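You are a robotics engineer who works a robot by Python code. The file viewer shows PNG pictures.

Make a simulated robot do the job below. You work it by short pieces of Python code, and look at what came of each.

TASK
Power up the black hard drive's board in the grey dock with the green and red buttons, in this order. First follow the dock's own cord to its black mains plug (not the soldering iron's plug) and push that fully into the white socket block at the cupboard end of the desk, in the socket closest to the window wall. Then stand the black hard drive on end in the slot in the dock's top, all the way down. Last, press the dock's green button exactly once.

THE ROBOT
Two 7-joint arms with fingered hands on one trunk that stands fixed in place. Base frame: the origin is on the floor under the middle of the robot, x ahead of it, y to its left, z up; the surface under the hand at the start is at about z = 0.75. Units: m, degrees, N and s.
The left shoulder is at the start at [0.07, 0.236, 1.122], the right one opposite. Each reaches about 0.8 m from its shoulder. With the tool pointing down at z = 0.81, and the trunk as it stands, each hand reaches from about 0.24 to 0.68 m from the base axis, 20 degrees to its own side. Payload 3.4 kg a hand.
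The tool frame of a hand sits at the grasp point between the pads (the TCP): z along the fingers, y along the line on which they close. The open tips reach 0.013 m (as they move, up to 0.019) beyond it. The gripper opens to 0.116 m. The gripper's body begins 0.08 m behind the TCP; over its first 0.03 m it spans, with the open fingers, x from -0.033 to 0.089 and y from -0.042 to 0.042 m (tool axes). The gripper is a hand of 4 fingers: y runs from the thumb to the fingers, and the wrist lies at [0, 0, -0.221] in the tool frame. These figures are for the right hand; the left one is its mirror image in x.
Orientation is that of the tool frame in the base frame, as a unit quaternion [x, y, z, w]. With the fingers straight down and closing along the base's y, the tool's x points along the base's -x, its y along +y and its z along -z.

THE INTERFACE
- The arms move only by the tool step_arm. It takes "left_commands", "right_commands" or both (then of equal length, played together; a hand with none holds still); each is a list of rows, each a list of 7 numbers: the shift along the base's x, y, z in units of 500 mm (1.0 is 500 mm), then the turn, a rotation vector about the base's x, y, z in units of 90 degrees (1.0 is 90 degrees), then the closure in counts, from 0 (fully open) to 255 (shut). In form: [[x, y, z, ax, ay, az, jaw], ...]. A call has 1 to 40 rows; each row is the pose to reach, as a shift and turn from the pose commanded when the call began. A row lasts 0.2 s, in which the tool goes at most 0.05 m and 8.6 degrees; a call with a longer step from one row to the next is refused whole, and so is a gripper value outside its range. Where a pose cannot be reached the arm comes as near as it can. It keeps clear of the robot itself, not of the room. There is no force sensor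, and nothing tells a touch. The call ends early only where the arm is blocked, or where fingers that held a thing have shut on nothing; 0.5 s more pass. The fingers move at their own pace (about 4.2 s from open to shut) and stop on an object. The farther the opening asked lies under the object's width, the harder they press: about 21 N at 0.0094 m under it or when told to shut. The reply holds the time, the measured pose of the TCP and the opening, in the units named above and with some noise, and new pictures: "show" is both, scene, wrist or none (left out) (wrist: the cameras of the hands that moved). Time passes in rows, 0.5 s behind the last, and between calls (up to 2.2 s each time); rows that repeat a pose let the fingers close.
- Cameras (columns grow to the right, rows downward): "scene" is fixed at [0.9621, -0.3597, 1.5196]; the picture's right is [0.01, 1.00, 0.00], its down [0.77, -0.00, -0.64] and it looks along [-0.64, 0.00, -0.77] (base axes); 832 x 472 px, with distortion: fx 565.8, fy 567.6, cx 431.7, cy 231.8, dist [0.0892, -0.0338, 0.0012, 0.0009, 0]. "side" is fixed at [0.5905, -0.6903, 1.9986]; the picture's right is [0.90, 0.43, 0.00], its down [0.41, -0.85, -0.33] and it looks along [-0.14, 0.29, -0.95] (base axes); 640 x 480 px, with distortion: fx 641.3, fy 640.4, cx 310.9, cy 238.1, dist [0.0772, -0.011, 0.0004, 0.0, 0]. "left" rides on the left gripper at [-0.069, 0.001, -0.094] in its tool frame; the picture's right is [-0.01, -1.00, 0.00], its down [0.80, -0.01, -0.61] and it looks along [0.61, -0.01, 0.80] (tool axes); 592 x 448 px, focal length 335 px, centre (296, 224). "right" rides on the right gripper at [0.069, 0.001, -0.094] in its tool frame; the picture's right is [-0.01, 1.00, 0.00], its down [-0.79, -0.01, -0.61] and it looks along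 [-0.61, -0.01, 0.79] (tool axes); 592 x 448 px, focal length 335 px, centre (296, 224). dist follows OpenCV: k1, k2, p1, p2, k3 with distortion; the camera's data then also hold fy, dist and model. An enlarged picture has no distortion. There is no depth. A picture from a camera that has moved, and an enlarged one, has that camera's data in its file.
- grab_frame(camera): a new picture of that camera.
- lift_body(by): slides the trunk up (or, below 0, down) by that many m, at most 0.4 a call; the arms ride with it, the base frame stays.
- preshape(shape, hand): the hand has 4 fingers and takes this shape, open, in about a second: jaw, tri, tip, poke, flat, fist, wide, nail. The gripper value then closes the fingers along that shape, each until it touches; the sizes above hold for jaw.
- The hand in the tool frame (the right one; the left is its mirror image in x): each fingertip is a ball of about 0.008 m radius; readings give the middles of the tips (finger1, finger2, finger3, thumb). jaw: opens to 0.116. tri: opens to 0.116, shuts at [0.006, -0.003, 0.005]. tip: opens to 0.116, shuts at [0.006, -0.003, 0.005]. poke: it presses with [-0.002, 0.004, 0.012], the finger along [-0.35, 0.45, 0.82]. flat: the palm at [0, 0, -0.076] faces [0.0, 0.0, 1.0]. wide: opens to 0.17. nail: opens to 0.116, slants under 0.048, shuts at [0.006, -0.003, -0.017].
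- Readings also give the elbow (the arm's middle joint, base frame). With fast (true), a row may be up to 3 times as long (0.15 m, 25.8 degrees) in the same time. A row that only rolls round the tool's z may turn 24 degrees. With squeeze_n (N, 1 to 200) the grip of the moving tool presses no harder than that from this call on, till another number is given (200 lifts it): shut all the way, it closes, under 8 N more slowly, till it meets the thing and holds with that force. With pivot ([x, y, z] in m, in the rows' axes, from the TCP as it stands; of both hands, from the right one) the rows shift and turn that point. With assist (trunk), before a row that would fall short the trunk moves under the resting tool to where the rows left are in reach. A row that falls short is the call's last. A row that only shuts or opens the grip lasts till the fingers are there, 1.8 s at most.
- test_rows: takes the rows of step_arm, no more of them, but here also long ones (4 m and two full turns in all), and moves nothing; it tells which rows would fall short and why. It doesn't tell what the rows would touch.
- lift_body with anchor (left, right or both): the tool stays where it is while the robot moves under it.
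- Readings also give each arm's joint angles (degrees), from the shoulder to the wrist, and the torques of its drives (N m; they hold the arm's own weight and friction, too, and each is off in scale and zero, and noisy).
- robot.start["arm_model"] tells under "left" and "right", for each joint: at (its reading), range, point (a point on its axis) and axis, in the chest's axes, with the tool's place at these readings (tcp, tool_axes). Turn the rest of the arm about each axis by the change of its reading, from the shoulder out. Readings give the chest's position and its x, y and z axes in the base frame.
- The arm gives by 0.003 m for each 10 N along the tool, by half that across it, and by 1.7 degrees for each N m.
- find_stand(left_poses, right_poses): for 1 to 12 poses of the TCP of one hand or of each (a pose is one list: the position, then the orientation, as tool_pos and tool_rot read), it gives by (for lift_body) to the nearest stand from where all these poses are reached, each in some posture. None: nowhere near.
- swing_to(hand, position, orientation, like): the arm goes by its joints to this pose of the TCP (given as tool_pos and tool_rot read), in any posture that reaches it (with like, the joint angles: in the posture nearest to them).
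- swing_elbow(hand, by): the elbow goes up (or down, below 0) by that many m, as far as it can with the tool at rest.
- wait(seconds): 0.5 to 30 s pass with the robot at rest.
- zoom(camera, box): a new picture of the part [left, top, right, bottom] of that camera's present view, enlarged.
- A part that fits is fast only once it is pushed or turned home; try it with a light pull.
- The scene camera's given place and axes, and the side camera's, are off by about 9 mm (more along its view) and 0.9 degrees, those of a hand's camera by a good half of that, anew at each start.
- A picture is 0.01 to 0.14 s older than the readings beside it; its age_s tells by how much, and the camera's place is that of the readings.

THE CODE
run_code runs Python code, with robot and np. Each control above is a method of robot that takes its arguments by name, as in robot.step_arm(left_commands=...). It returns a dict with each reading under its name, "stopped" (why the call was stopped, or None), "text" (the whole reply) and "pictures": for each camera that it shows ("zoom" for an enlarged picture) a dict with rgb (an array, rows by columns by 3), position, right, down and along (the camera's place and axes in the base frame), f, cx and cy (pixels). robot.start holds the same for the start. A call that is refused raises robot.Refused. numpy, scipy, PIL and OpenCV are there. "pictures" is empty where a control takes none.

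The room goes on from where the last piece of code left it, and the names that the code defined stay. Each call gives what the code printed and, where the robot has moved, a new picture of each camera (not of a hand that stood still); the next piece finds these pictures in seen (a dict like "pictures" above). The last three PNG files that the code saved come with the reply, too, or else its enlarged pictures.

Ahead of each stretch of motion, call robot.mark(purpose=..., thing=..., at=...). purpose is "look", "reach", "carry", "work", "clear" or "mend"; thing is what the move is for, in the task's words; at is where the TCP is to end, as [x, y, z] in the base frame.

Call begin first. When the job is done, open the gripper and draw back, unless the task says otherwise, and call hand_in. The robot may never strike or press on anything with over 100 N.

Request:
begin()

```text
The code runs in /workdir/runs/start0.
time_s: 0.0
left_tool_pos: [0.4601, -0.0798, 1.0989]
left_tool_rot: [0.0, 1.0, 0.001, -0.001]
left_gripper_width: 0.1156
left_shape: jaw
left_fingertips: [[-0.0187, 0.0664, 0.0046], [0.0187, 0.0667, 0.0052], [0.0195, -0.0659, 0.0044], [-0.0193, -0.0658, 0.0048]]
left_joint angles: [110.6, -6.8, -79.1, 55.9, -77.1, 108.0, -23.3]
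left_joint torques: [12.53, 1.24, 4.16, -0.36, -0.07, -0.17, -0.01]
left_elbow: [0.32, 0.1759, 1.2196]
right_tool_pos: [0.3219, -0.4522, 1.047]
right_tool_rot: [0.001, 1.0, 0.001, -0.001]
right_gripper_width: 0.1158
right_shape: jaw
right_fingertips: [[0.0195, 0.0653, 0.005], [-0.0191, 0.0665, 0.0049], [-0.0185, -0.0667, 0.0046], [0.0193, -0.0658, 0.0044]]
right_joint angles: [26.6, 131.8, -23.6, 114.5, -52.8, 83.2, 93.9]
right_joint torques: [1.74, 7.3, 3.62, -1.58, 0.01, 0.06, 0.06]
right_elbow: [0.0168, -0.4505, 1.2871]
trunk travel left (down, up): [-0.628, 0.312]
chest position: [0.0029, -0.0023, 1.121]
chest axes: [[1.0, -0.0004, -0.0021], [0.0004, 1.0, 0.0018], [0.0021, -0.0018, 1.0]]
at 0 s; pictures: scene, right, left, side
```

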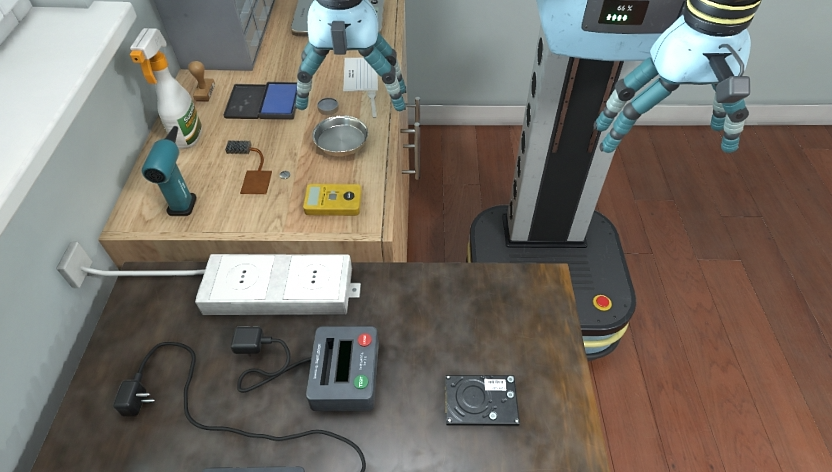

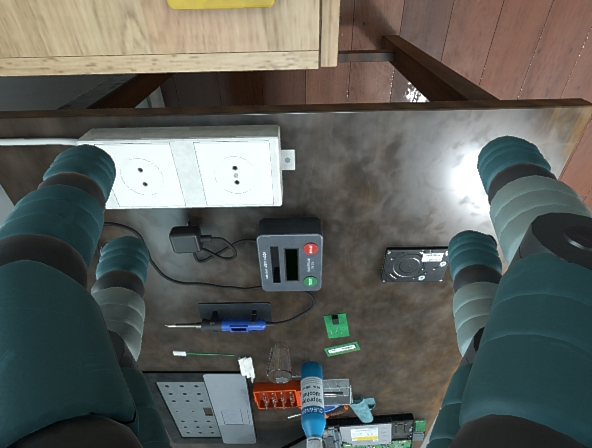

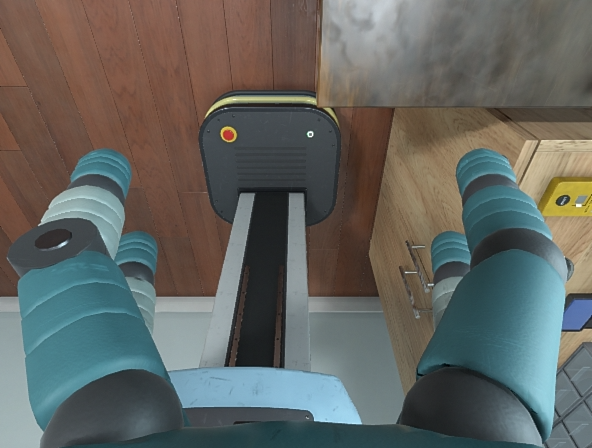

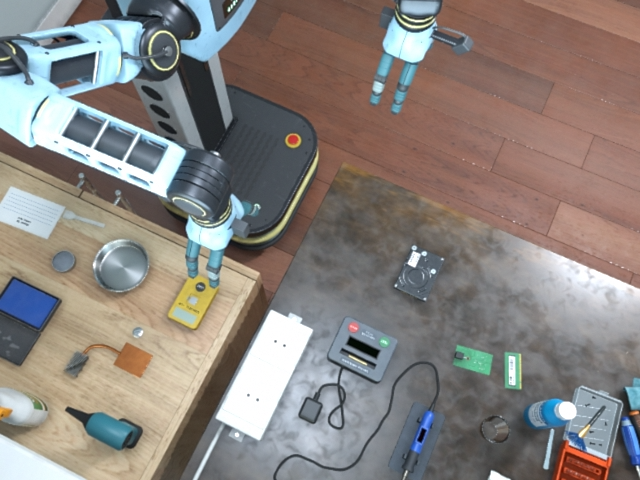

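```python
from PIL import Image
import cv2, pickle
print(robot.start.keys())
print(robot.start['arm_model'])
for k,v in robot.start['pictures'].items():
    print(k, {a:(b if a!='rgb' else b.shape) for a,b in v.items()})
def zsave(cam, box, name):
    r = robot.zoom(camera=cam, box=box)
    p = r['pictures']['zoom']
    Image.fromarray(p['rgb']).save(name)
    print(name,{a:(b if a!='rgb' else b.shape) for a,b in p.items()})
    return p
z1=zsave('scene',[180,235,400,425],'z1.png')
z2=zsave('side',[200,295,420,460],'z2.png')
z3=zsave('right',[90,110,350,310],'z3.png')
```

```text
dict_keys(['stopped', 'text', 'time_s', 'left_tool_pos', 'left_tool_rot', 'left_gripper_width', 'left_shape', 'left_fingertips', 'left_joint angles', 'left_joint torques', 'left_elbow', 'right_tool_pos', 'right_tool_rot', 'right_gripper_width', 'right_shape', 'right_fingertips', 'right_joint angles', 'right_joint torques', 'right_elbow', 'trunk travel left (down, up)', 'chest position', 'chest axes', 'pictures', 'arm_model'])
{'left': {'at': [110.63, -6.77, -79.05, 55.93, -77.09, 107.98, -23.29], 'range': [[-66.0, 170.0], [-23.0, 147.0], [-147.0, 147.0], [2.0, 144.0], [-164.0, 164.0], [-115.0, 115.0], [-172.0, 172.0]], 'point': [[0.0677, 0.1713, -0.0001], [0.0677, 0.2382, -0.0002], [0.1439, 0.2285, 0.0287], [0.3166, 0.1782, 0.1001], [0.3779, 0.1062, 0.1365], [0.4552, -0.0739, 0.2008], [0.4554, -0.0741, 0.1458]], 'axis': [[0.0, -1.0, 0.0018], [-0.3543, 0.0017, 0.9351], [-0.9286, 0.1172, -0.3521], [0.327, -0.1903, -0.9257], [-0.3748, 0.8731, -0.3119], [0.9187, 0.3951, 0.0019], [-0.0031, 0.0023, 1.0]], 'slides': [False, False, False, False, False, False, False], 'tcp': [0.4559, -0.0745, -0.0206], 'tool_axes': [[-1.0, 0.0003, -0.0031], [0.0003, 1.0, -0.0023], [0.0031, -0.0023, -1.0]]}, 'right': {'at':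 [26.58, 131.77, -23.61, 114.54, -52.78, 83.2, 93.9], 'range': [[-66.0, 170.0], [-23.0, 147.0], [-147.0, 147.0], [2.0, 144.0], [-164.0, 164.0], [-115.0, 115.0], [-172.0, 172.0]], 'point': [[0.0677, -0.1671, 0.0005], [0.0677, -0.234, 0.0007], [0.0431, -0.2951, 0.0496], [0.0131, -0.4453, 0.168], [0.1129, -0.4614, 0.1741], [0.3174, -0.4477, 0.1502], [0.3176, -0.4478, 0.0952]], 'axis': [[0.0, -1.0, 0.0018], [-0.8933, -0.0008, -0.4494], [-0.2994, -0.7447, 0.5965], [0.0508, 0.6119, 0.7893], [0.9911, 0.0667, -0.1155], [-0.0675, 0.9977, -0.0028], [0.003, -0.0026, -1.0]], 'slides': [False, False, False, False, False, False, False], 'tcp': [0.3181, -0.4482, -0.0712], 'tool_axes': [[-1.0, 0.0004, -0.003], [0.0004, 1.0, -0.0026], [0.003, -0.0026, -1.0]]}}
scene {'position': array([ 0.9621, -0.3597,  1.5196]), 'right': array([0.0054, 1.    , 0.    ]), 'down': array([ 0.7711, -0.0042, -0.6367]), 'along': array([-0.6367,  0.0035, -0.7711]), 'f': 565.8, 'cx': 431.7, 'cy': 231.8, 'fy': 567.6, 'dist': array([ 0.0892, -0.0338,  0.0012,  0.0009,  0.    ]), 'model': 'radial', 'age_s': 0.087, 'rgb': (472, 832, 3)}
right {'position': array([ 0.2533, -0.4511,  1.1406]), 'right': array([9.8e-03, 1.0e+00, 6.0e-04]), 'down': array([ 0.7959, -0.0081,  0.6054]), 'along': array([ 0.6054, -0.0054, -0.7959]), 'f': 335.4, 'cx': 296.0, 'cy': 224.0, 'age_s': 0.031, 'rgb': (448, 592, 3)}
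left {'position': array([ 0.5306, -0.0777,  1.1926]), 'right': array([ 0.0073, -1.    , -0.0013]), 'down': array([-0.7938, -0.0066,  0.6081]), 'along': array([-0.6081, -0.0034, -0.7938]), 'f': 335.4, 'cx': 296.0, 'cy': 224.0, 'age_s': 0.044, 'rgb': (448, 592, 3)}
side {'position': array([ 0.5905, -0.6903,  1.9986]), 'right': array([0.9005, 0.4348, 0.    ]), 'down': array([ 0.411 , -0.8512, -0.3264]), 'along': array([-0.1419,  0.2939, -0.9452]), 'f': 641.3, 'cx': 310.9, 'cy': 238.1, 'fy': 640.4, 'dist': array([ 0.0772, -0.011 ,  0.0004,  0.    ,  0.    ]), 'model': 'radial', 'age_s': 0.111, 'rgb': (480, 640, 3)}
z1.png {'position': array([ 0.9621, -0.3597,  1.5196]), 'right': array([0.0054, 1.    , 0.    ]), 'down': array([ 0.7711, -0.0042, -0.6367]), 'along': array([-0.6367,  0.0035, -0.7711]), 'f': 1429.8, 'cx': 769.0, 'cy': -7.8, 'age_s': 0.087, 'rgb': (474, 832, 3)}
z2.png {'position': array([ 0.5905, -0.6903,  1.9986]), 'right': array([0.9005, 0.4348, 0.    ]), 'down': array([ 0.411 , -0.8512, -0.3264]), 'along': array([-0.1419,  0.2939, -0.9452]), 'f': 1871.7, 'cx': 322.5, 'cy': -164.3, 'age_s': 0.111, 'rgb': (480, 640, 3)}
z3.png {'position': array([ 0.2533, -0.4511,  1.1406]), 'right': array([9.8e-03, 1.0e+00, 6.0e-04]), 'down': array([ 0.7959, -0.0081,  0.6054]), 'along': array([ 0.6054, -0.0054, -0.7959]), 'f': 751.2, 'cx': 466.2, 'cy': 255.4, 'age_s': 0.031, 'rgb': (448, 592, 3)}
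at 0 s; pictures: z1.png, z2.png, z3.png
```

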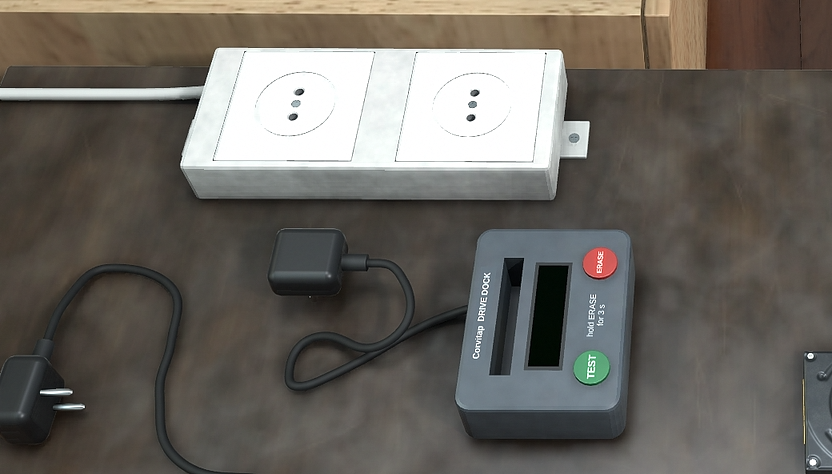

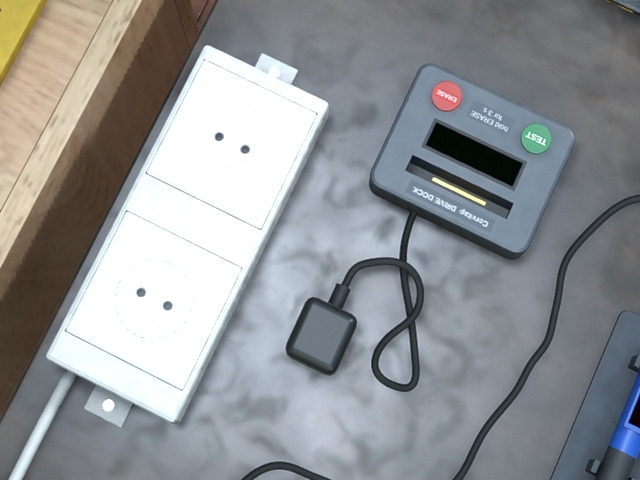

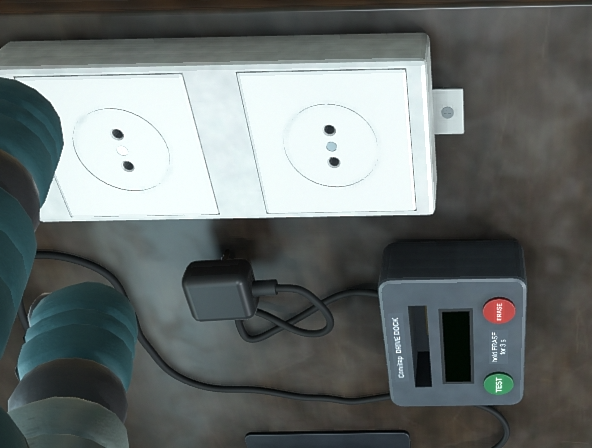

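```python
zp1=zsave('scene',[200,305,320,385],'z1.png')
zp2=zsave('side',[275,370,365,440],'z2.png')
zp3=zsave('right',[155,205,245,275],'z3.png')
```

```text
z1.png {'position': array([ 0.9621, -0.3597,  1.5196]), 'right': array([0.0054, 1.    , 0.    ]), 'down': array([ 0.7711, -0.0042, -0.6367]), 'along': array([-0.6367,  0.0035, -0.7711]), 'f': 3374.7, 'cx': 1427.6, 'cy': -428.3, 'age_s': 0.087, 'rgb': (474, 832, 3)}
z2.png {'position': array([ 0.5905, -0.6903,  1.9986]), 'right': array([0.9005, 0.4348, 0.    ]), 'down': array([ 0.411 , -0.8512, -0.3264]), 'along': array([-0.1419,  0.2939, -0.9452]), 'f': 4459.8, 'cx': 256.9, 'cy': -915.1, 'age_s': 0.111, 'rgb': (480, 640, 3)}
z3.png {'position': array([ 0.2533, -0.4511,  1.1406]), 'right': array([9.8e-03, 1.0e+00, 6.0e-04]), 'down': array([ 0.7959, -0.0081,  0.6054]), 'along': array([ 0.6054, -0.0054, -0.7959]), 'f': 2146.3, 'cx': 910.4, 'cy': 121.6, 'age_s': 0.031, 'rgb': (448, 592, 3)}
at 0 s; pictures: z1.png, z2.png, z3.png
```

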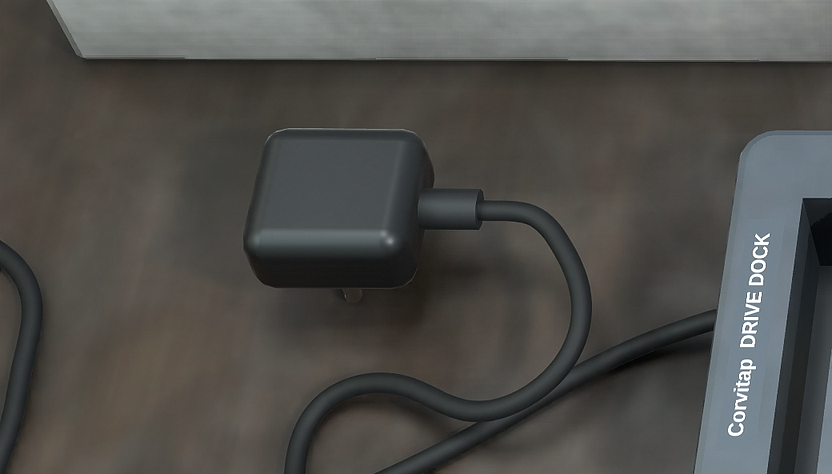

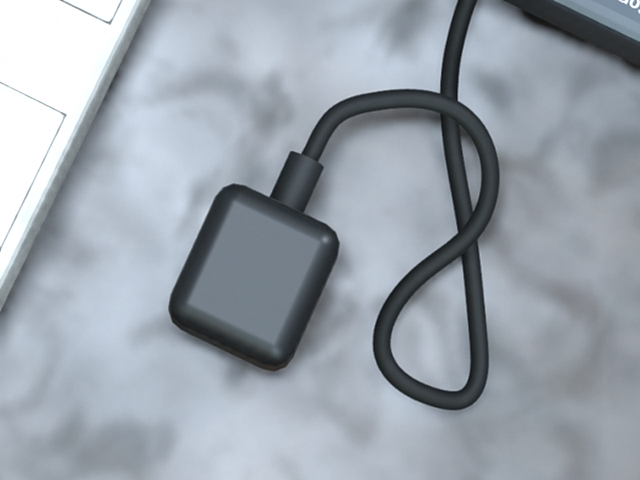

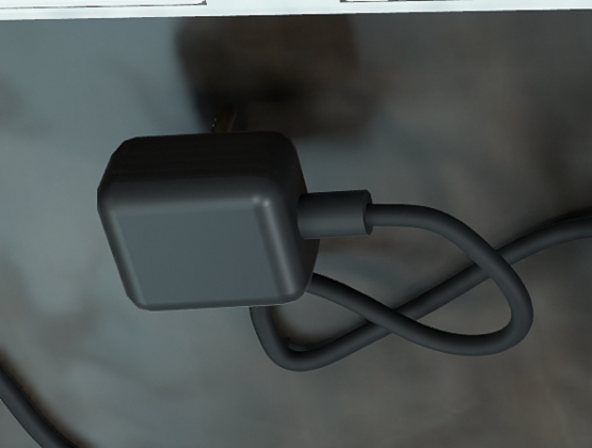

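```python
zd1=zsave('scene',[420,360,550,440],'z1.png')
zd2=zsave('side',[375,235,470,310],'z2.png')
zd3=zsave('right',[370,230,460,300],'z3.png')
```

```text
z1.png {'position': array([ 0.9621, -0.3597,  1.5196]), 'right': array([0.0054, 1.    , 0.    ]), 'down': array([ 0.7711, -0.0042, -0.6367]), 'along': array([-0.6367,  0.0035, -0.7711]), 'f': 3416.1, 'cx': 97.3, 'cy': -764.4, 'age_s': 0.087, 'rgb': (474, 832, 3)}
z2.png {'position': array([ 0.5905, -0.6903,  1.9986]), 'right': array([0.9005, 0.4348, 0.    ]), 'down': array([ 0.411 , -0.8512, -0.3264]), 'along': array([-0.1419,  0.2939, -0.9452]), 'f': 4108.2, 'cx': -392.3, 'cy': 19.6, 'age_s': 0.111, 'rgb': (480, 640, 3)}
z3.png {'position': array([ 0.2533, -0.4511,  1.1406]), 'right': array([9.8e-03, 1.0e+00, 6.0e-04]), 'down': array([ 0.7959, -0.0081,  0.6054]), 'along': array([ 0.6054, -0.0054, -0.7959]), 'f': 2146.3, 'cx': -465.6, 'cy': -38.4, 'age_s': 0.031, 'rgb': (448, 592, 3)}
at 0 s; pictures: z1.png, z2.png, z3.png
```

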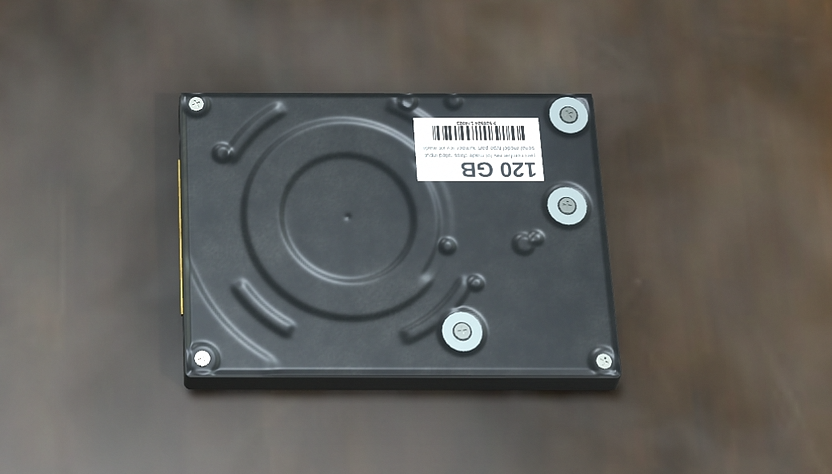

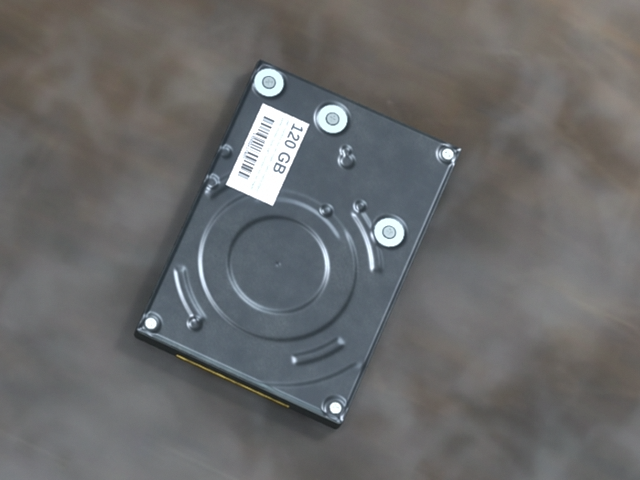

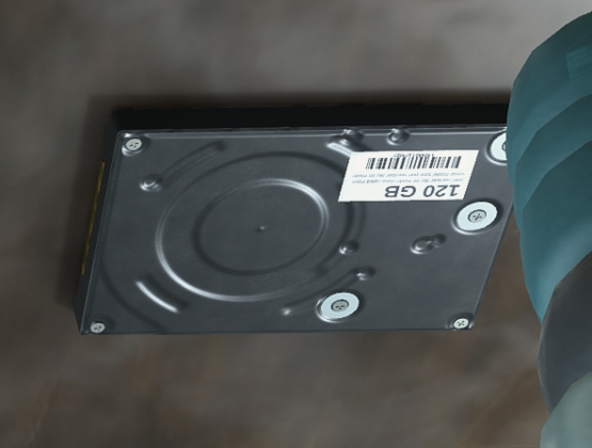

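```python
zk1=zsave('scene',[270,315,420,420],'z1.png')
zk2=zsave('side',[310,310,415,390],'z2.png')
zk3=zsave('right',[240,212,345,297],'z3.png')
```

```text
z1.png {'position': array([ 0.9621, -0.3597,  1.5196]), 'right': array([0.0054, 1.    , 0.    ]), 'down': array([ 0.7711, -0.0042, -0.6367]), 'along': array([-0.6367,  0.0035, -0.7711]), 'f': 2590.5, 'cx': 809.7, 'cy': -376.5, 'age_s': 0.087, 'rgb': (474, 832, 3)}
z2.png {'position': array([ 0.5905, -0.6903,  1.9986]), 'right': array([0.9005, 0.4348, 0.    ]), 'down': array([ 0.411 , -0.8512, -0.3264]), 'along': array([-0.1419,  0.2939, -0.9452]), 'f': 3866.1, 'cx': 9.7, 'cy': -432.8, 'age_s': 0.111, 'rgb': (480, 640, 3)}
z3.png {'position': array([ 0.2533, -0.4511,  1.1406]), 'right': array([9.8e-03, 1.0e+00, 6.0e-04]), 'down': array([ 0.7959, -0.0081,  0.6054]), 'along': array([ 0.6054, -0.0054, -0.7959]), 'f': 1767.6, 'cx': 314.4, 'cy': 63.2, 'age_s': 0.031, 'rgb': (448, 592, 3)}
at 0 s; pictures: z1.png, z2.png, z3.png
```

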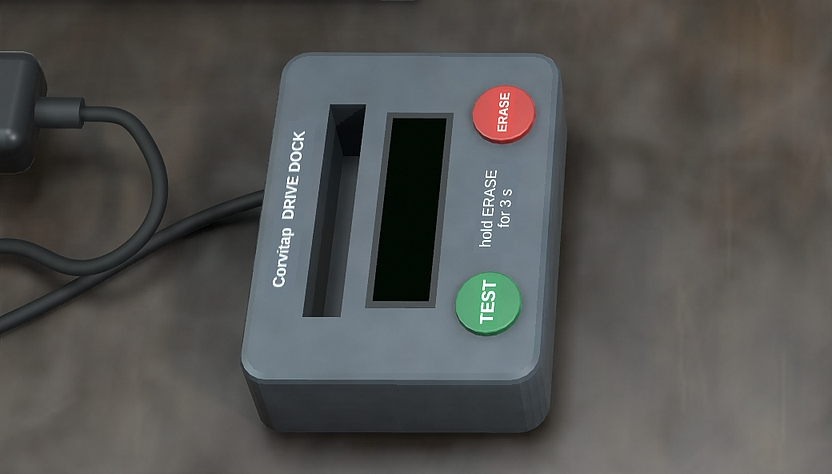

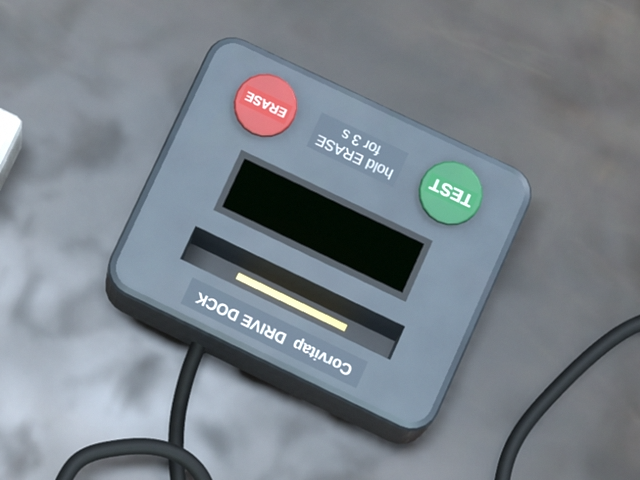

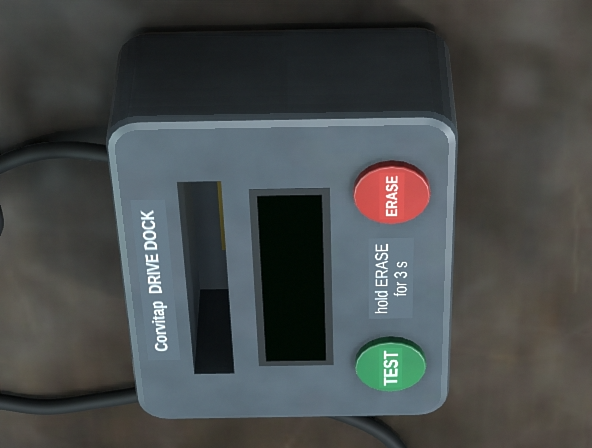

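```python
from scipy.spatial.transform import Rotation as Rot, Slerp
from scipy.optimize import least_squares
np.set_printoptions(precision=4, suppress=True, linewidth=160)
def ray(p,uv):
    d=p['along']+p['right']*(uv[0]-p['cx'])/p['f']+p['down']*(uv[1]-p['cy'])/p['f']
    return p['position'], d/np.linalg.norm(d)
def tri(*obs):
    A=np.zeros((3,3));b=np.zeros(3);rs=[]
    for p,uv in obs:
        o,d=ray(p,uv);M=np.eye(3)-np.outer(d,d);A+=M;b+=M@o;rs.append((o,M))
    X=np.linalg.solve(A,b)
    return X,np.array([np.linalg.norm(M@(X-o)) for o,M in rs])
print(tri((zk1,(330,104)),(zk2,(180,259)),(zk3,(177,182))))
print(tri((zk1,(341,317)),(zk2,(405,326)),(zk3,(234,373))))
print(tri((zd1,(196,104)),(zd2,(151,323)),(zd3,(133,145))))
print(tri((zd1,(604,360)),(zd2,(446,154)),(zd3,(461,323))))
print(tri((z1,(299,92)),(z2,(141,293)),(z3,(117,133))))
print(tri((z1,(292,117)),(z2,(167,306)),(z3,(128,166))))
zf1=zsave('scene',[280,10,430,120],'z1.png')
zf2=zsave('scene',[580,50,770,165],'z2.png')
zf3=zsave('side',[160,210,270,300],'z3.png')
```

```text
(array([ 0.5573, -0.4985,  0.7936]), array([0.0101, 0.0017, 0.0089]))
(array([ 0.6286, -0.4868,  0.7944]), array([0.0104, 0.0016, 0.0094]))
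(array([ 0.6002, -0.3227,  0.7605]), array([0.0119, 0.001 , 0.0109]))
(array([ 0.6617, -0.2311,  0.7602]), array([0.0125, 0.0006, 0.0122]))
(array([ 0.4396, -0.6417,  0.7897]), array([0.0087, 0.0032, 0.006 ]))
(array([ 0.4588, -0.6416,  0.7906]), array([0.009 , 0.0033, 0.0064]))
z1.png {'position': array([ 0.9621, -0.3597,  1.5196]), 'right': array([0.0054, 1.    , 0.    ]), 'down': array([ 0.7711, -0.0042, -0.6367]), 'along': array([-0.6367,  0.0035, -0.7711]), 'f': 2479.1, 'cx': 749.3, 'cy': 958.0, 'age_s': 0.087, 'rgb': (474, 832, 3)}
z2.png {'position': array([ 0.9621, -0.3597,  1.5196]), 'right': array([0.0054, 1.    , 0.    ]), 'down': array([ 0.7711, -0.0042, -0.6367]), 'along': array([-0.6367,  0.0035, -0.7711]), 'f': 2351.8, 'cx': -571.8, 'cy': 743.6, 'age_s': 0.087, 'rgb': (474, 832, 3)}
z3.png {'position': array([ 0.5905, -0.6903,  1.9986]), 'right': array([0.9005, 0.4348, 0.    ]), 'down': array([ 0.411 , -0.8512, -0.3264]), 'along': array([-0.1419,  0.2939, -0.9452]), 'f': 3418.0, 'cx': 829.3, 'cy': 150.0, 'age_s': 0.111, 'rgb': (480, 640, 3)}
at 0 s; pictures: z1.png, z2.png, z3.png
```

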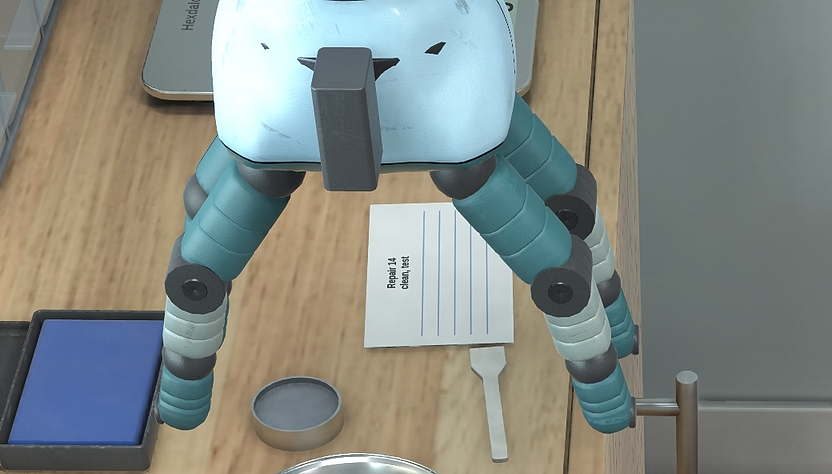

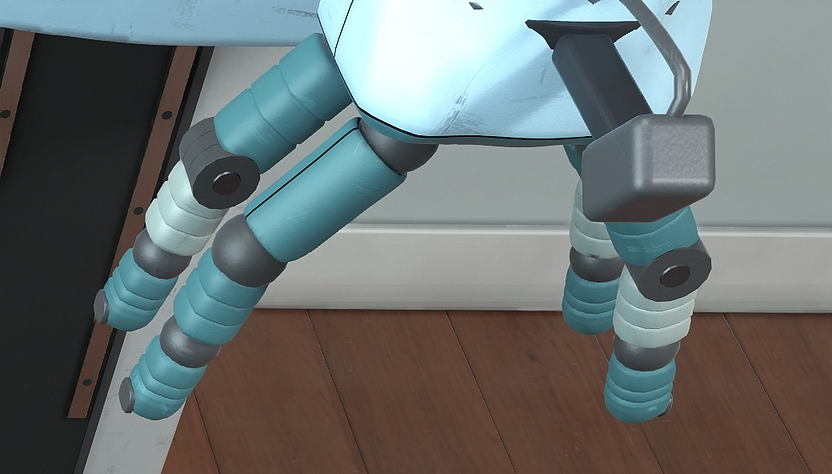

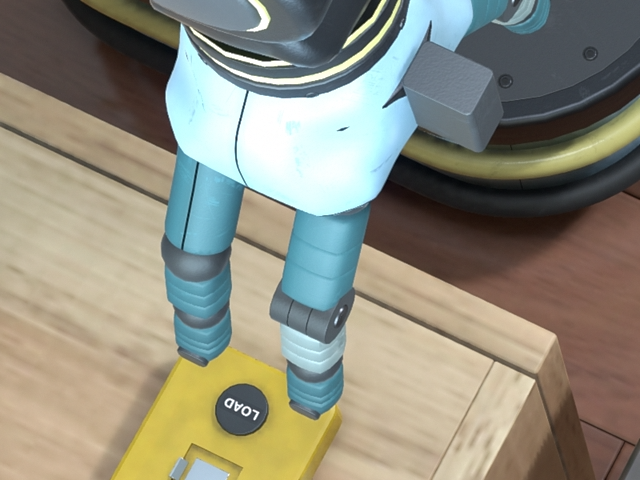

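```python
zf4=zsave('side',[345,50,435,120],'z1.png')
S0=robot.start
def pose(r,h='right'):
    return np.array(r[h+'_tool_pos']), Rot.from_quat(r[h+'_tool_rot'])
def tips(r,h='right'):
    p,R=pose(r,h); return p+R.apply(np.array(r[h+'_fingertips']))
def proj(p,X):
    d=np.array(X)-p['position']; z=d@p['along']
    return np.array([p['cx']+p['f']*(d@p['right'])/z, p['cy']+p['f']*(d@p['down'])/z])
for nm,p,h in [('zf1',zf1,'right'),('zf2',zf2,'left'),('zf3',zf3,'right'),('zf4',zf4,'left'),('right',S0['pictures']['right'],'right'),('left',S0['pictures']['left'],'left')]:
    print(nm,[ (proj(p,t).round(1), round(p['f']*0.008/((t-p['position'])@p['along']),1)) for t in tips(S0,h)])
r=robot.zoom(camera='right',box=[0,0,592,448]); print(r['text'])
Image.fromarray(S0['pictures']['right']['rgb']).resize((1184,896),Image.LANCZOS).save('z2.png')
```

```text
z1.png {'position': array([ 0.5905, -0.6903,  1.9986]), 'right': array([0.9005, 0.4348, 0.    ]), 'down': array([ 0.411 , -0.8512, -0.3264]), 'along': array([-0.1419,  0.2939, -0.9452]), 'f': 4428.6, 'cx': -223.5, 'cy': 1292.4, 'age_s': 0.111, 'rgb': (480, 640, 3)}
zf1 [(array([652.7, 314.6]), np.float64(25.2)), (array([653.9, 390.5]), np.float64(26.0)), (array([221.4, 390.1]), np.float64(26.0)), (array([239.8, 315. ]), np.float64(25.2))]
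zf2 [(array([697.5, 361.7]), np.float64(29.5)), (array([651.4, 274.3]), np.float64(28.5)), (array([180. , 272.6]), np.float64(28.5)), (array([209.9, 366.3]), np.float64(29.6))]
zf3 [(array([408.2, -63.1]), np.float64(26.4)), (array([523.2, -14.7]), np.float64(26.6)), (array([308.5, 369.1]), np.float64(27.6)), (array([195.8, 311.4]), np.float64(27.5))]
zf4 [(array([578.7, -61.6]), np.float64(33.1)), (array([ 436.2, -117.8]), np.float64(32.9)), (array([211.7, 309. ]), np.float64(34.2)), (array([364.1, 373. ]), np.float64(34.4))]
right [(array([497.2, 158.9]), np.float64(24.9)), (array([465.2, 249.1]), np.float64(20.5)), (array([124.8, 250.1]), np.float64(20.4)), (array([ 90.1, 162.9]), np.float64(24.8))]
left [(array([ 97.8, 165.6]), np.float64(24.6)), (array([131. , 250.2]), np.float64(20.3)), (array([466.2, 254.8]), np.float64(20.2)), (array([502.8, 166.2]), np.float64(24.5))]
1.00 times; it has an f, cx and cy of its own
at 0 s; pictures: z1.png, z2.png
```

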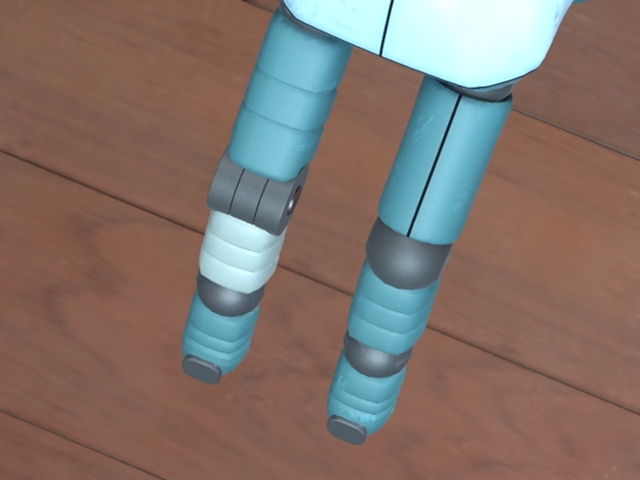

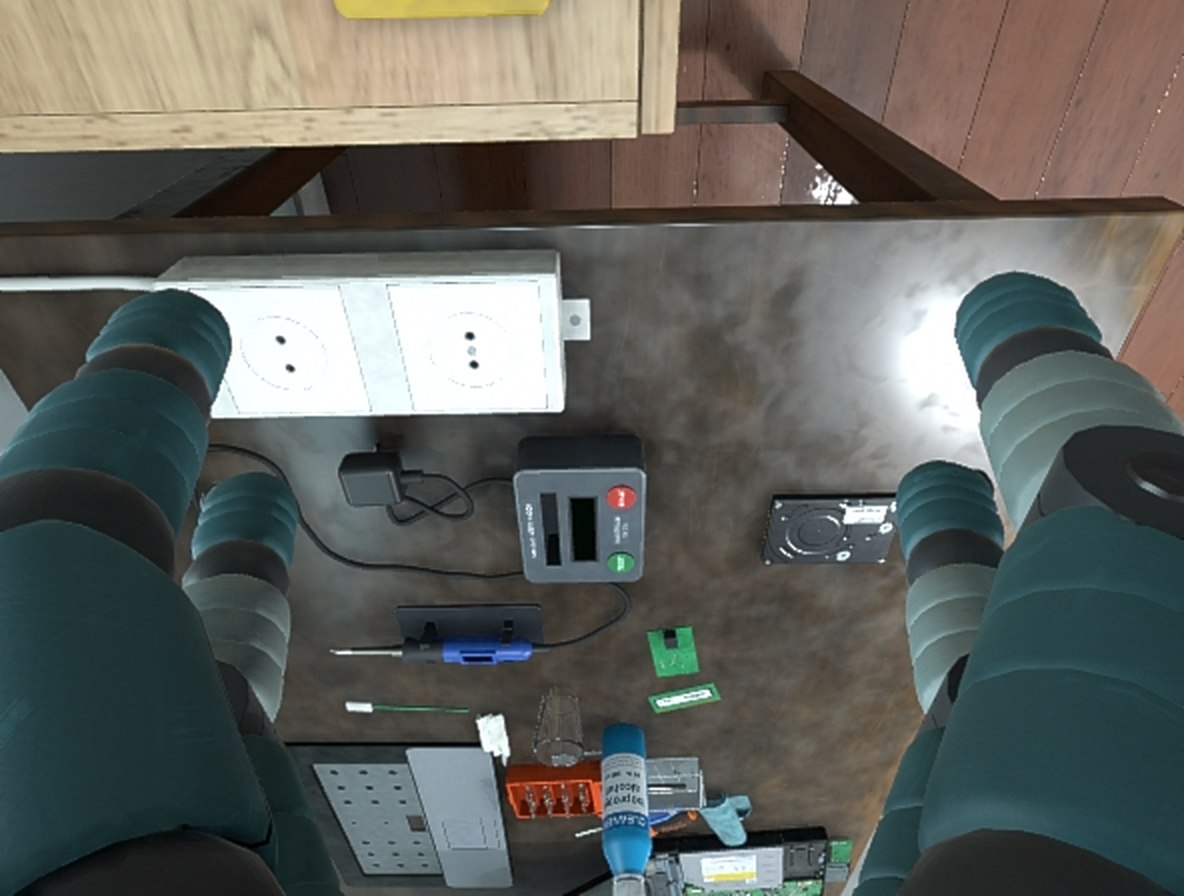

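```python
OBS=[]  # (camname, pic, pointname, uv, sigma_px)
KN={}
def add(cam,p,sig=1.5,**kw):
    q={k:v for k,v in p.items() if k!='rgb'}
    for k,uv in kw.items(): OBS.append((cam,q,k,np.array(uv,float),sig))
nom=np.array([[0.019,0.066,0.005],[-0.019,0.066,0.005],[-0.019,-0.066,0.005],[0.019,-0.066,0.005]])
for h,sx in (('right',1),('left',-1)):
    p,R=pose(S0,h)
    for i in range(4): KN[h[0]+'t%d'%i]=p+R.apply(nom[i]*[sx,1,1])
add('scene',zf1,4,rt1=(606,407),rt2=(184,404))
add('scene',zf2,4,lt0=(638,393),lt1=(590,306),lt2=(130,302),lt3=(158,390))
add('side',zf3,5,rt2=(315,388),rt3=(203,335))
add('side',zf4,6,lt2=(216,343),lt3=(361,404))
add('right',S0['pictures']['right'],4,rt0=(505,161),rt1=(470,251),rt2=(127,257),rt3=(88,170))
add('scene',zk1,s00=(330,104),s01=(366,104),s10=(303,317),s11=(341,317),d00=(393,118),d01=(447,118),d10=(373,301),d11=(429,301),red=(504,113),green=(488,301))
add('side',zk2,s00=(180,259),s01=(195,226),s10=(390,359),s11=(405,326),d00=(222,207),d01=(245,157),d10=(403,292),d11=(425,243),red=(266,103),green=(451,192))
add('right',zk3,s00=(177,182),s01=(221,181),s10=(194,374),s11=(234,373),d00=(257,196),d01=(322,195),d10=(266,361),d11=(326,360),red=(392,194),green=(391,366))
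add('scene',zd1,A=(196,104),B=(569,115),C=(567,206),D=(462,331),E=(604,360),F=(202,358),G=(347,216))
add('side',zd2,A=(151,323),B=(268,82),C=(332,118),D=(389,232),E=(446,154),F=(336,408),G=(278,264))
add('right',zd3,A=(133,145),C=(477,216),D=(340,305),E=(461,323),F=(97,327),G=(261,229))
add('scene',z1,1,h0=(299,92),h1=(292,117),g0=(475,92),g1=(471,117),tab=(573,138))
add('side',z2,1,h0=(141,293),h1=(167,306),g0=(219,136),g1=(245,149),tab=(275,72))
add('right',z3,1,h0=(117,133),h1=(128,166),g0=(329,129),g1=(334,161),tab=(448,112))
CAL={c:np.zeros(6) for c in ('scene','side','right')}
def corr(p,c):
    if isinstance(c,str): c=CAL[c]
    M=np.stack([p['right'],p['down'],p['along']],1)
    M2=M@Rot.from_rotvec(c[3:]).as_matrix()
    q=dict(p); q['position']=p['position']+M@c[:3]; q['right'],q['down'],q['along']=M2.T
    return q
def BA(verbose=True):
    global P
    names=sorted({o[2] for o in OBS}-set(KN))
    names=[n for n in names if sum(o[2]==n for o in OBS)>1]
    X0=[tri(*[(corr(o[1],o[0]),o[3]) for o in OBS if o[2]==n])[0] for n in names]
    cams=list(CAL)
    keyf=lambda o: tuple(np.round(o[1]['position'],2))
    frames=sorted({keyf(o) for o in OBS if o[0]=='right'})
    nf=len(frames)
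    def res(x,full=False):
        C={c:x[6*i:6*i+6] for i,c in enumerate(cams)}
        F={f:x[18+6*i:24+6*i] for i,f in enumerate(frames)}
        PP=dict(zip(names,x[18+6*nf:].reshape(-1,3))); PP.update(KN)
        out=[];lab=[]
        for o in OBS:
            c,p,n,uv,s=o
            if n not in PP: continue
            cc=C[c]+(F[keyf(o)] if c=='right' else 0)
            out.append((proj(corr(p,cc),PP[n])-uv)/s); lab.append((c,n))
        if full: return C,PP,out,lab,F
        for c in cams:
            k=0.55 if c=='right' else 1
            out.append(C[c]/(k*np.array([.006,.006,.009,.01,.01,.01])))
        for f in frames: out.append(F[f]/np.array([.0003,.0003,.0003,.0012,.0012,.0012]))
        return np.concatenate(out)
    x0=np.concatenate([np.concatenate([CAL[c] for c in cams]),np.zeros(6*nf),np.ravel(X0)])
    s=least_squares(res,x0,x_scale=0.001)
    C,P,out,lab,F=res(s.x,True); CAL.update(C)
    cov=np.linalg.inv(s.jac.T@s.jac); sd=np.sqrt(np.diag(cov))
    if verbose:
        print('cost',s.cost,len(out)); print(CAL); print(F)
        print([(l,o.round(1)) for l,o in zip(lab,out) if np.abs(o).max()>1.5])
        for i,n in enumerate(names): print(n,P[n],sd[18+6*nf+3*i:21+6*nf+3*i])
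BA()
```

```text
cost 11.099567452505216 79
{'scene': array([ 0.007 ,  0.0007, -0.0024,  0.0076,  0.0104, -0.0101]), 'side': array([ 0.0009, -0.0059, -0.0046,  0.0001, -0.0017,  0.0007]), 'right': array([ 0.0003, -0.0014,  0.0033,  0.0023, -0.0067,  0.0079])}
{(np.float64(0.25), np.float64(-0.45), np.float64(1.14)): array([ 0.    , -0.    ,  0.    ,  0.0001, -0.0003,  0.0004])}
[]
A [ 0.5973 -0.3165  0.7593] [0.0012 0.0008 0.0016]
B [ 0.5994 -0.2268  0.7583] [0.0013 0.0009 0.0021]
C [ 0.6226 -0.2295  0.7588] [0.0012 0.0009 0.0017]
D [ 0.653  -0.2564  0.7588] [0.0012 0.0009 0.0018]
E [ 0.6598 -0.2246  0.759 ] [0.0013 0.0009 0.0018]
F [ 0.6596 -0.3164  0.759 ] [0.0012 0.0009 0.0018]
G [ 0.6255 -0.2815  0.7593] [0.0012 0.0009 0.0017]
d00 [ 0.5579 -0.4721  0.7923] [0.0011 0.0008 0.0015]
d01 [ 0.5579 -0.455   0.7925] [0.0011 0.0008 0.0015]
d10 [ 0.6197 -0.4719  0.7922] [0.0011 0.0009 0.0016]
d11 [ 0.6197 -0.4551  0.7922] [0.0011 0.0009 0.0016]
g0 [ 0.4342 -0.5248  0.7896] [0.0011 0.0009 0.0016]
g1 [ 0.4532 -0.5249  0.7894] [0.0011 0.0009 0.0016]
green [ 0.6205 -0.4371  0.794 ] [0.0011 0.0009 0.0016]
h0 [ 0.4345 -0.635   0.7891] [0.0012 0.0011 0.0017]
h1 [ 0.4537 -0.635   0.7896] [0.0012 0.0011 0.0017]
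red [ 0.5567 -0.4369  0.7938] [0.0011 0.0008 0.0015]
s00 [ 0.5529 -0.4925  0.7921] [0.0011 0.0008 0.0015]
s01 [ 0.5528 -0.4811  0.7921] [0.0011 0.0008 0.0015]
s10 [ 0.6246 -0.4924  0.792 ] [0.0011 0.0009 0.0016]
s11 [ 0.6246 -0.4811  0.7919] [0.0011 0.0009 0.0016]
tab [ 0.444  -0.465   0.7533] [0.0012 0.0009 0.0017]
at 0 s; pictures: none, as the robot has not moved
```

```python
def onz(p,uv,z):
    o,d=ray(p,uv); return o+d*(z-o[2])/d[2]
def onplane(p,uv,ax,v):
    o,d=ray(p,uv); return o+d*(v-o[ax])/d[ax]
c1,c2,c3=corr(zp1,'scene'),corr(zp2,'side'),corr(zp3,'right')
print('strain end',tri((c1,(481,209)),(c2,(306,160)),(c3,(368,212))))
print('pin',onz(c1,(352,297),0.752),onz(c3,(228,112),0.752))
# silhouette fit of rounded box
sil={0:[(280,128),(340,128),(405,129),(265,140),(255,182),(244,238),(250,268),(265,286),(330,288),(405,287),(416,272),(433,170),(426,146)],
     1:[(232,184),(216,193),(195,243),(170,305),(175,324),(225,349),(275,370),(291,361),(315,308),(339,248),(334,229),(260,192)],
     2:[(135,137),(200,133),(275,131),(292,143),(112,155),(97,195),(110,250),(130,300),(148,310),(220,307),(290,302),(310,287)]}
from scipy.spatial import ConvexHull
sph=np.array([[np.cos(a)*np.cos(b),np.sin(a)*np.cos(b),np.sin(b)] for a in np.linspace(0,2*np.pi,24,endpoint=False) for b in np.linspace(-np.pi/2,np.pi/2,13)])
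sg=np.array([[i,j,k] for i in(-1,1) for j in (-1,1) for k in (-1,1)])
def projN(p,X):
    d=np.array(X)-p['position']; z=d@p['along']
    return np.stack([p['cx']+p['f']*(d@p['right'])/z, p['cy']+p['f']*(d@p['down'])/z],-1)
def rbox(c,h,r,R):
    pts=((sg*(h-r))[:,None]+r*sph[None]).reshape(-1,3); return c+R.apply(pts)
def sdist(p,pts,uv):
    H=ConvexHull(projN(p,pts)).equations
    return (np.array(uv)@H[:,:2].T+H[:,2]).max(1)
def f(x):
    pts=rbox(x[:3],x[3:6],x[6],Rot.from_rotvec(x[7:10]))
    return np.concatenate([sdist(c,pts,sil[i]) for i,c in enumerate((c1,c2,c3))]+[x[7:10]/0.05])
s=least_squares(f,[0.55,-0.61,0.78,0.017,0.02,0.012,0.005,0,0,0],x_scale=0.001,diff_step=None)
print(s.x,np.degrees(s.x[7:]),s.fun.round(1))
d1,d2,d3=corr(zd1,'scene'),corr(zd2,'side'),corr(zd3,'right')
print('drive top corners',[onz(d1,u,0.7592) for u in [(181,94),(592,94),(619,376),(184,375)]])
print([onz(d2,u,0.7592) for u in [(140,327),(261,61),(461,149),(343,423)]])
print('bottom',[onz(d1,u,0.7497) for u in [(617,390),(184,390)]])
print('gold',tri((d1,(179,160)),(d2,(177,356)),(d3,(103,160))),tri((d1,(182,314)),(d2,(289,406)),(d3,(84,274))))
k1,k2,k3=corr(zk1,'scene'),corr(zk2,'side'),corr(zk3,'right')
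print('slot floor',onplane(k1,(343,156),0,0.5528),onplane(k3,(201,289),0,0.6246))
print('slot gold',[onz(k2,u,0.764) for u in [(237,276),(346,328)]], onz(k3,(222,250),0.764))
print('dock corners',[onz(k2,u,0.792) for u in [(220,30),(540,178),(420,438),(100,290)]])
zo=zsave('scene',[95,360,190,430],'z1.png')
zs=zsave('scene',[205,250,290,305],'z2.png')
zs3=zsave('right',[105,145,185,205],'z3.png')
```

```text
strain end (array([ 0.5482, -0.5745,  0.7777]), array([0.0004, 0.0005, 0.0003]))
pin [ 0.5588 -0.6095  0.752 ] [ 0.5399 -0.6096  0.752 ]
[ 0.5489 -0.6083  0.7793  0.0179  0.0197  0.0116  0.0054 -0.043   0.0155  0.0239] [-2.4644  0.89    1.3699] [ 1.   0.4 -0.2  0.1 -0.3 -1.3  1.3  0.4  0.   1.6 -0.4 -0.4  0.7 -0.9  1.5  0.1 -0.4  0.3  0.1 -0.1 -0.3  0.1 -1.2 -0.6  0.3  0.3  0.3 -1.3 -0.6 -1.1 -1.2
  1.8  0.6 -1.1 -0.3 -0.5  1.4 -0.9  0.3  0.5]
drive top corners [array([ 0.5946, -0.3199,  0.7592]), array([ 0.5944, -0.2209,  0.7592]), array([ 0.6636, -0.2215,  0.7592]), array([ 0.6636, -0.3206,  0.7592])]
[array([ 0.5946, -0.319 ,  0.7592]), array([ 0.5947, -0.2217,  0.7592]), array([ 0.6632, -0.2213,  0.7592]), array([ 0.6635, -0.3199,  0.7592])]
bottom [array([ 0.6632, -0.2206,  0.7497]), array([ 0.6633, -0.3203,  0.7497])]
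gold (array([ 0.6085, -0.3205,  0.7523]), array([0.0002, 0.0003, 0.0002])) (array([ 0.6466, -0.3203,  0.753 ]), array([0.0003, 0.0001, 0.0003]))
slot floor [ 0.5528 -0.4925  0.758 ] [ 0.6246 -0.492   0.7582]
slot gold [array([ 0.5707, -0.4853,  0.764 ]), array([ 0.6088, -0.4852,  0.764 ])] [ 0.6035 -0.4844  0.764 ]
dock corners [array([ 0.5337, -0.4213,  0.792 ]), array([ 0.6442, -0.4206,  0.792 ]), array([ 0.6426, -0.5105,  0.792 ]), array([ 0.5345, -0.5124,  0.792 ])]
z1.png {'position': array([ 0.9621, -0.3597,  1.5196]), 'right': array([0.0054, 1.    , 0.    ]), 'down': array([ 0.7711, -0.0042, -0.6367]), 'along': array([-0.6367,  0.0035, -0.7711]), 'f': 3884.2, 'cx': 2351.6, 'cy': -851.1, 'age_s': 0.087, 'rgb': (474, 832, 3)}
z2.png {'position': array([ 0.9621, -0.3597,  1.5196]), 'right': array([0.0054, 1.    , 0.    ]), 'down': array([ 0.7711, -0.0042, -0.6367]), 'along': array([-0.6367,  0.0035, -0.7711]), 'f': 4903.8, 'cx': 1996.4, 'cy': -154.3, 'age_s': 0.087, 'rgb': (474, 832, 3)}
z3.png {'position': array([ 0.2533, -0.4511,  1.1406]), 'right': array([0.0098, 1.    , 0.0006]), 'down': array([ 0.7959, -0.0081,  0.6054]), 'along': array([ 0.6054, -0.0054, -0.7959]), 'f': 2481.7, 'cx': 1413.4, 'cy': 586.6, 'age_s': 0.031, 'rgb': (448, 592, 3)}
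at 0 s; pictures: z1.png, z2.png, z3.png
```

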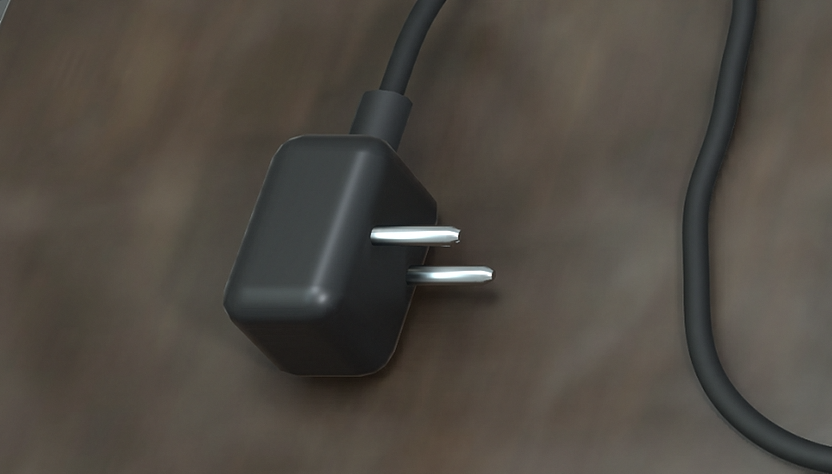

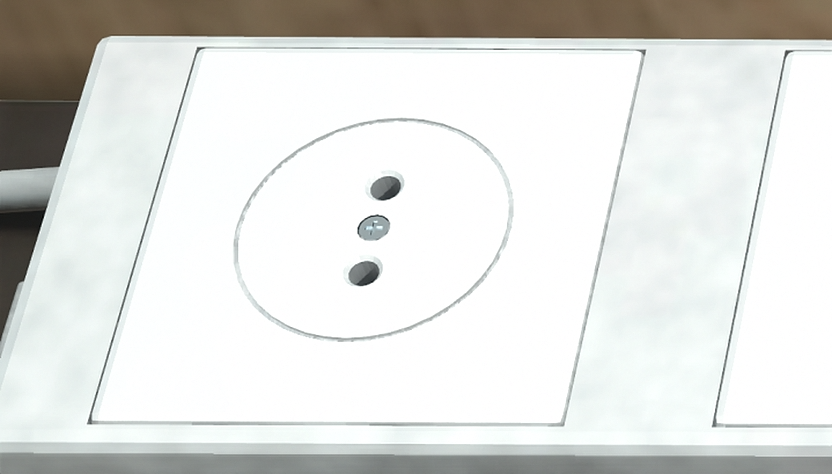

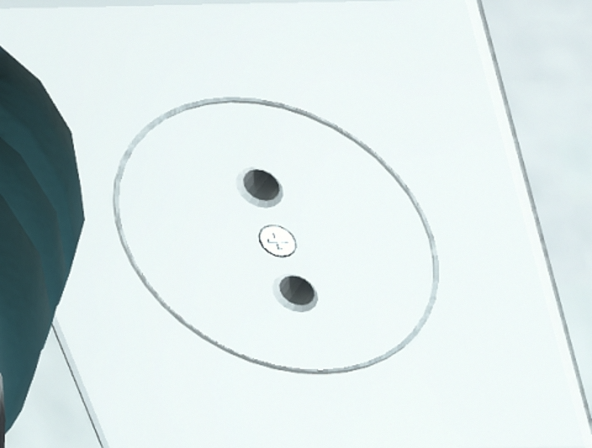

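```python
add('scene',zs,1.5,h0=(385.5,186.5),h1=(364,272),hc=(374,227.5))
add('right',zs3,1.5,h0=(260,187.5),h1=(296,292.5),hc=(278,241))
BA(False); print(P['h0'],P['h1'],P['hc'])
AM=S0['arm_model']
def fk(h,q,chest):
    m=AM[h]; R=np.eye(3); t=np.zeros(3); pts=[]
    for i in range(7):
        p=np.array(m['point'][i]); a=np.array(m['axis'][i]); a=a/np.linalg.norm(a)
        pts.append(R@p+t)
        Ri=Rot.from_rotvec(a*np.radians(q[i]-m['at'][i])).as_matrix()
        t=R@(p-Ri@p)+t; R=R@Ri
    C=np.array(S0['chest axes']).T
    return chest+C@(R@np.array(m['tcp'])+t), Rot.from_matrix(C@R@np.array(m['tool_axes']).T), chest+np.array(pts)@C.T
ch0=np.array(S0['chest position'])
print(fk('right',S0['right_joint angles'],ch0)[0])
for e in (2,10,20,30,40,50,60):
    q=list(S0['right_joint angles']); q[3]=e; pts=fk('right',q,ch0)[2]; print(e,np.linalg.norm(pts[5]-pts[1]))
def und(p,uv):
    K=np.array([[p['f'],0,p['cx']],[0,p['fy'],p['cy']],[0,0,1]])
    n=cv2.undistortPoints(np.array([[uv]],float),K,p['dist'])[0,0]
    return n*p['f']+[p['cx'],p['cy']]
sc,sd=corr(S0['pictures']['scene'],'scene'),corr(S0['pictures']['side'],'side')
for n,a,b in [('gun tip',(175,128),(67,409)),('cupboard corner',(391,240),(260,274)),('meter',(349,196),(200,287)),('desk corner',(568,264),(343,165)),('bowl',(340,133),(121,266))]:
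    print(n,tri((sc,und(sc,a)),(sd,und(sd,b))))
Rdown=Rot.from_quat([0,1,0,0])
def Rx(a): return Rot.from_euler('x',a,degrees=True)
def Ry(a): return Rot.from_euler('y',a,degrees=True)
def Rz(a): return Rot.from_euler('z',a,degrees=True)
for t in (0,8,10,12,15):
    R=Ry(-t)*Rdown
    try: print(t,R.apply([0,0,1]),robot.find_stand(right_poses=[[0.549,-0.608,0.787,*R.as_quat()],[0.549,-0.608,0.84,*R.as_quat()],[0.444,-0.635,0.81,*R.as_quat()]])['text'])
    except Exception as e: print(e)
```

```text
[ 0.4347 -0.6347  0.79  ] [ 0.4537 -0.6346  0.79  ] [ 0.4441 -0.6346  0.7904]
[ 0.3208 -0.4508  1.0487]
2 0.5778819213161406
10 0.5797760757537284
20 0.5781824391628743
30 0.5722003052273749
40 0.5618755695188568
50 0.5472874891676002
60 0.5285481439139426
gun tip (array([ 0.1751, -0.7897,  0.8589]), array([0.0003, 0.0003]))
cupboard corner (array([ 0.3399, -0.411 ,  0.7532]), array([0.0009, 0.0009]))
meter (array([ 0.2483, -0.4901,  0.7676]), array([0.0001, 0.0001]))
desk corner (array([ 0.3877, -0.1118,  0.7487]), array([0.004, 0.004]))
bowl (array([ 0.0908, -0.5211,  0.7813]), array([0.0008, 0.0008]))
0 [ 0.  0. -1.] by: None
8 [ 0.1392  0.     -0.9903] by: None
10 [ 0.1736  0.     -0.9848] by: None
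12 [ 0.2079  0.     -0.9781] by: None
15 [ 0.2588  0.     -0.9659] by: None
at 0 s; pictures: scene, side
```

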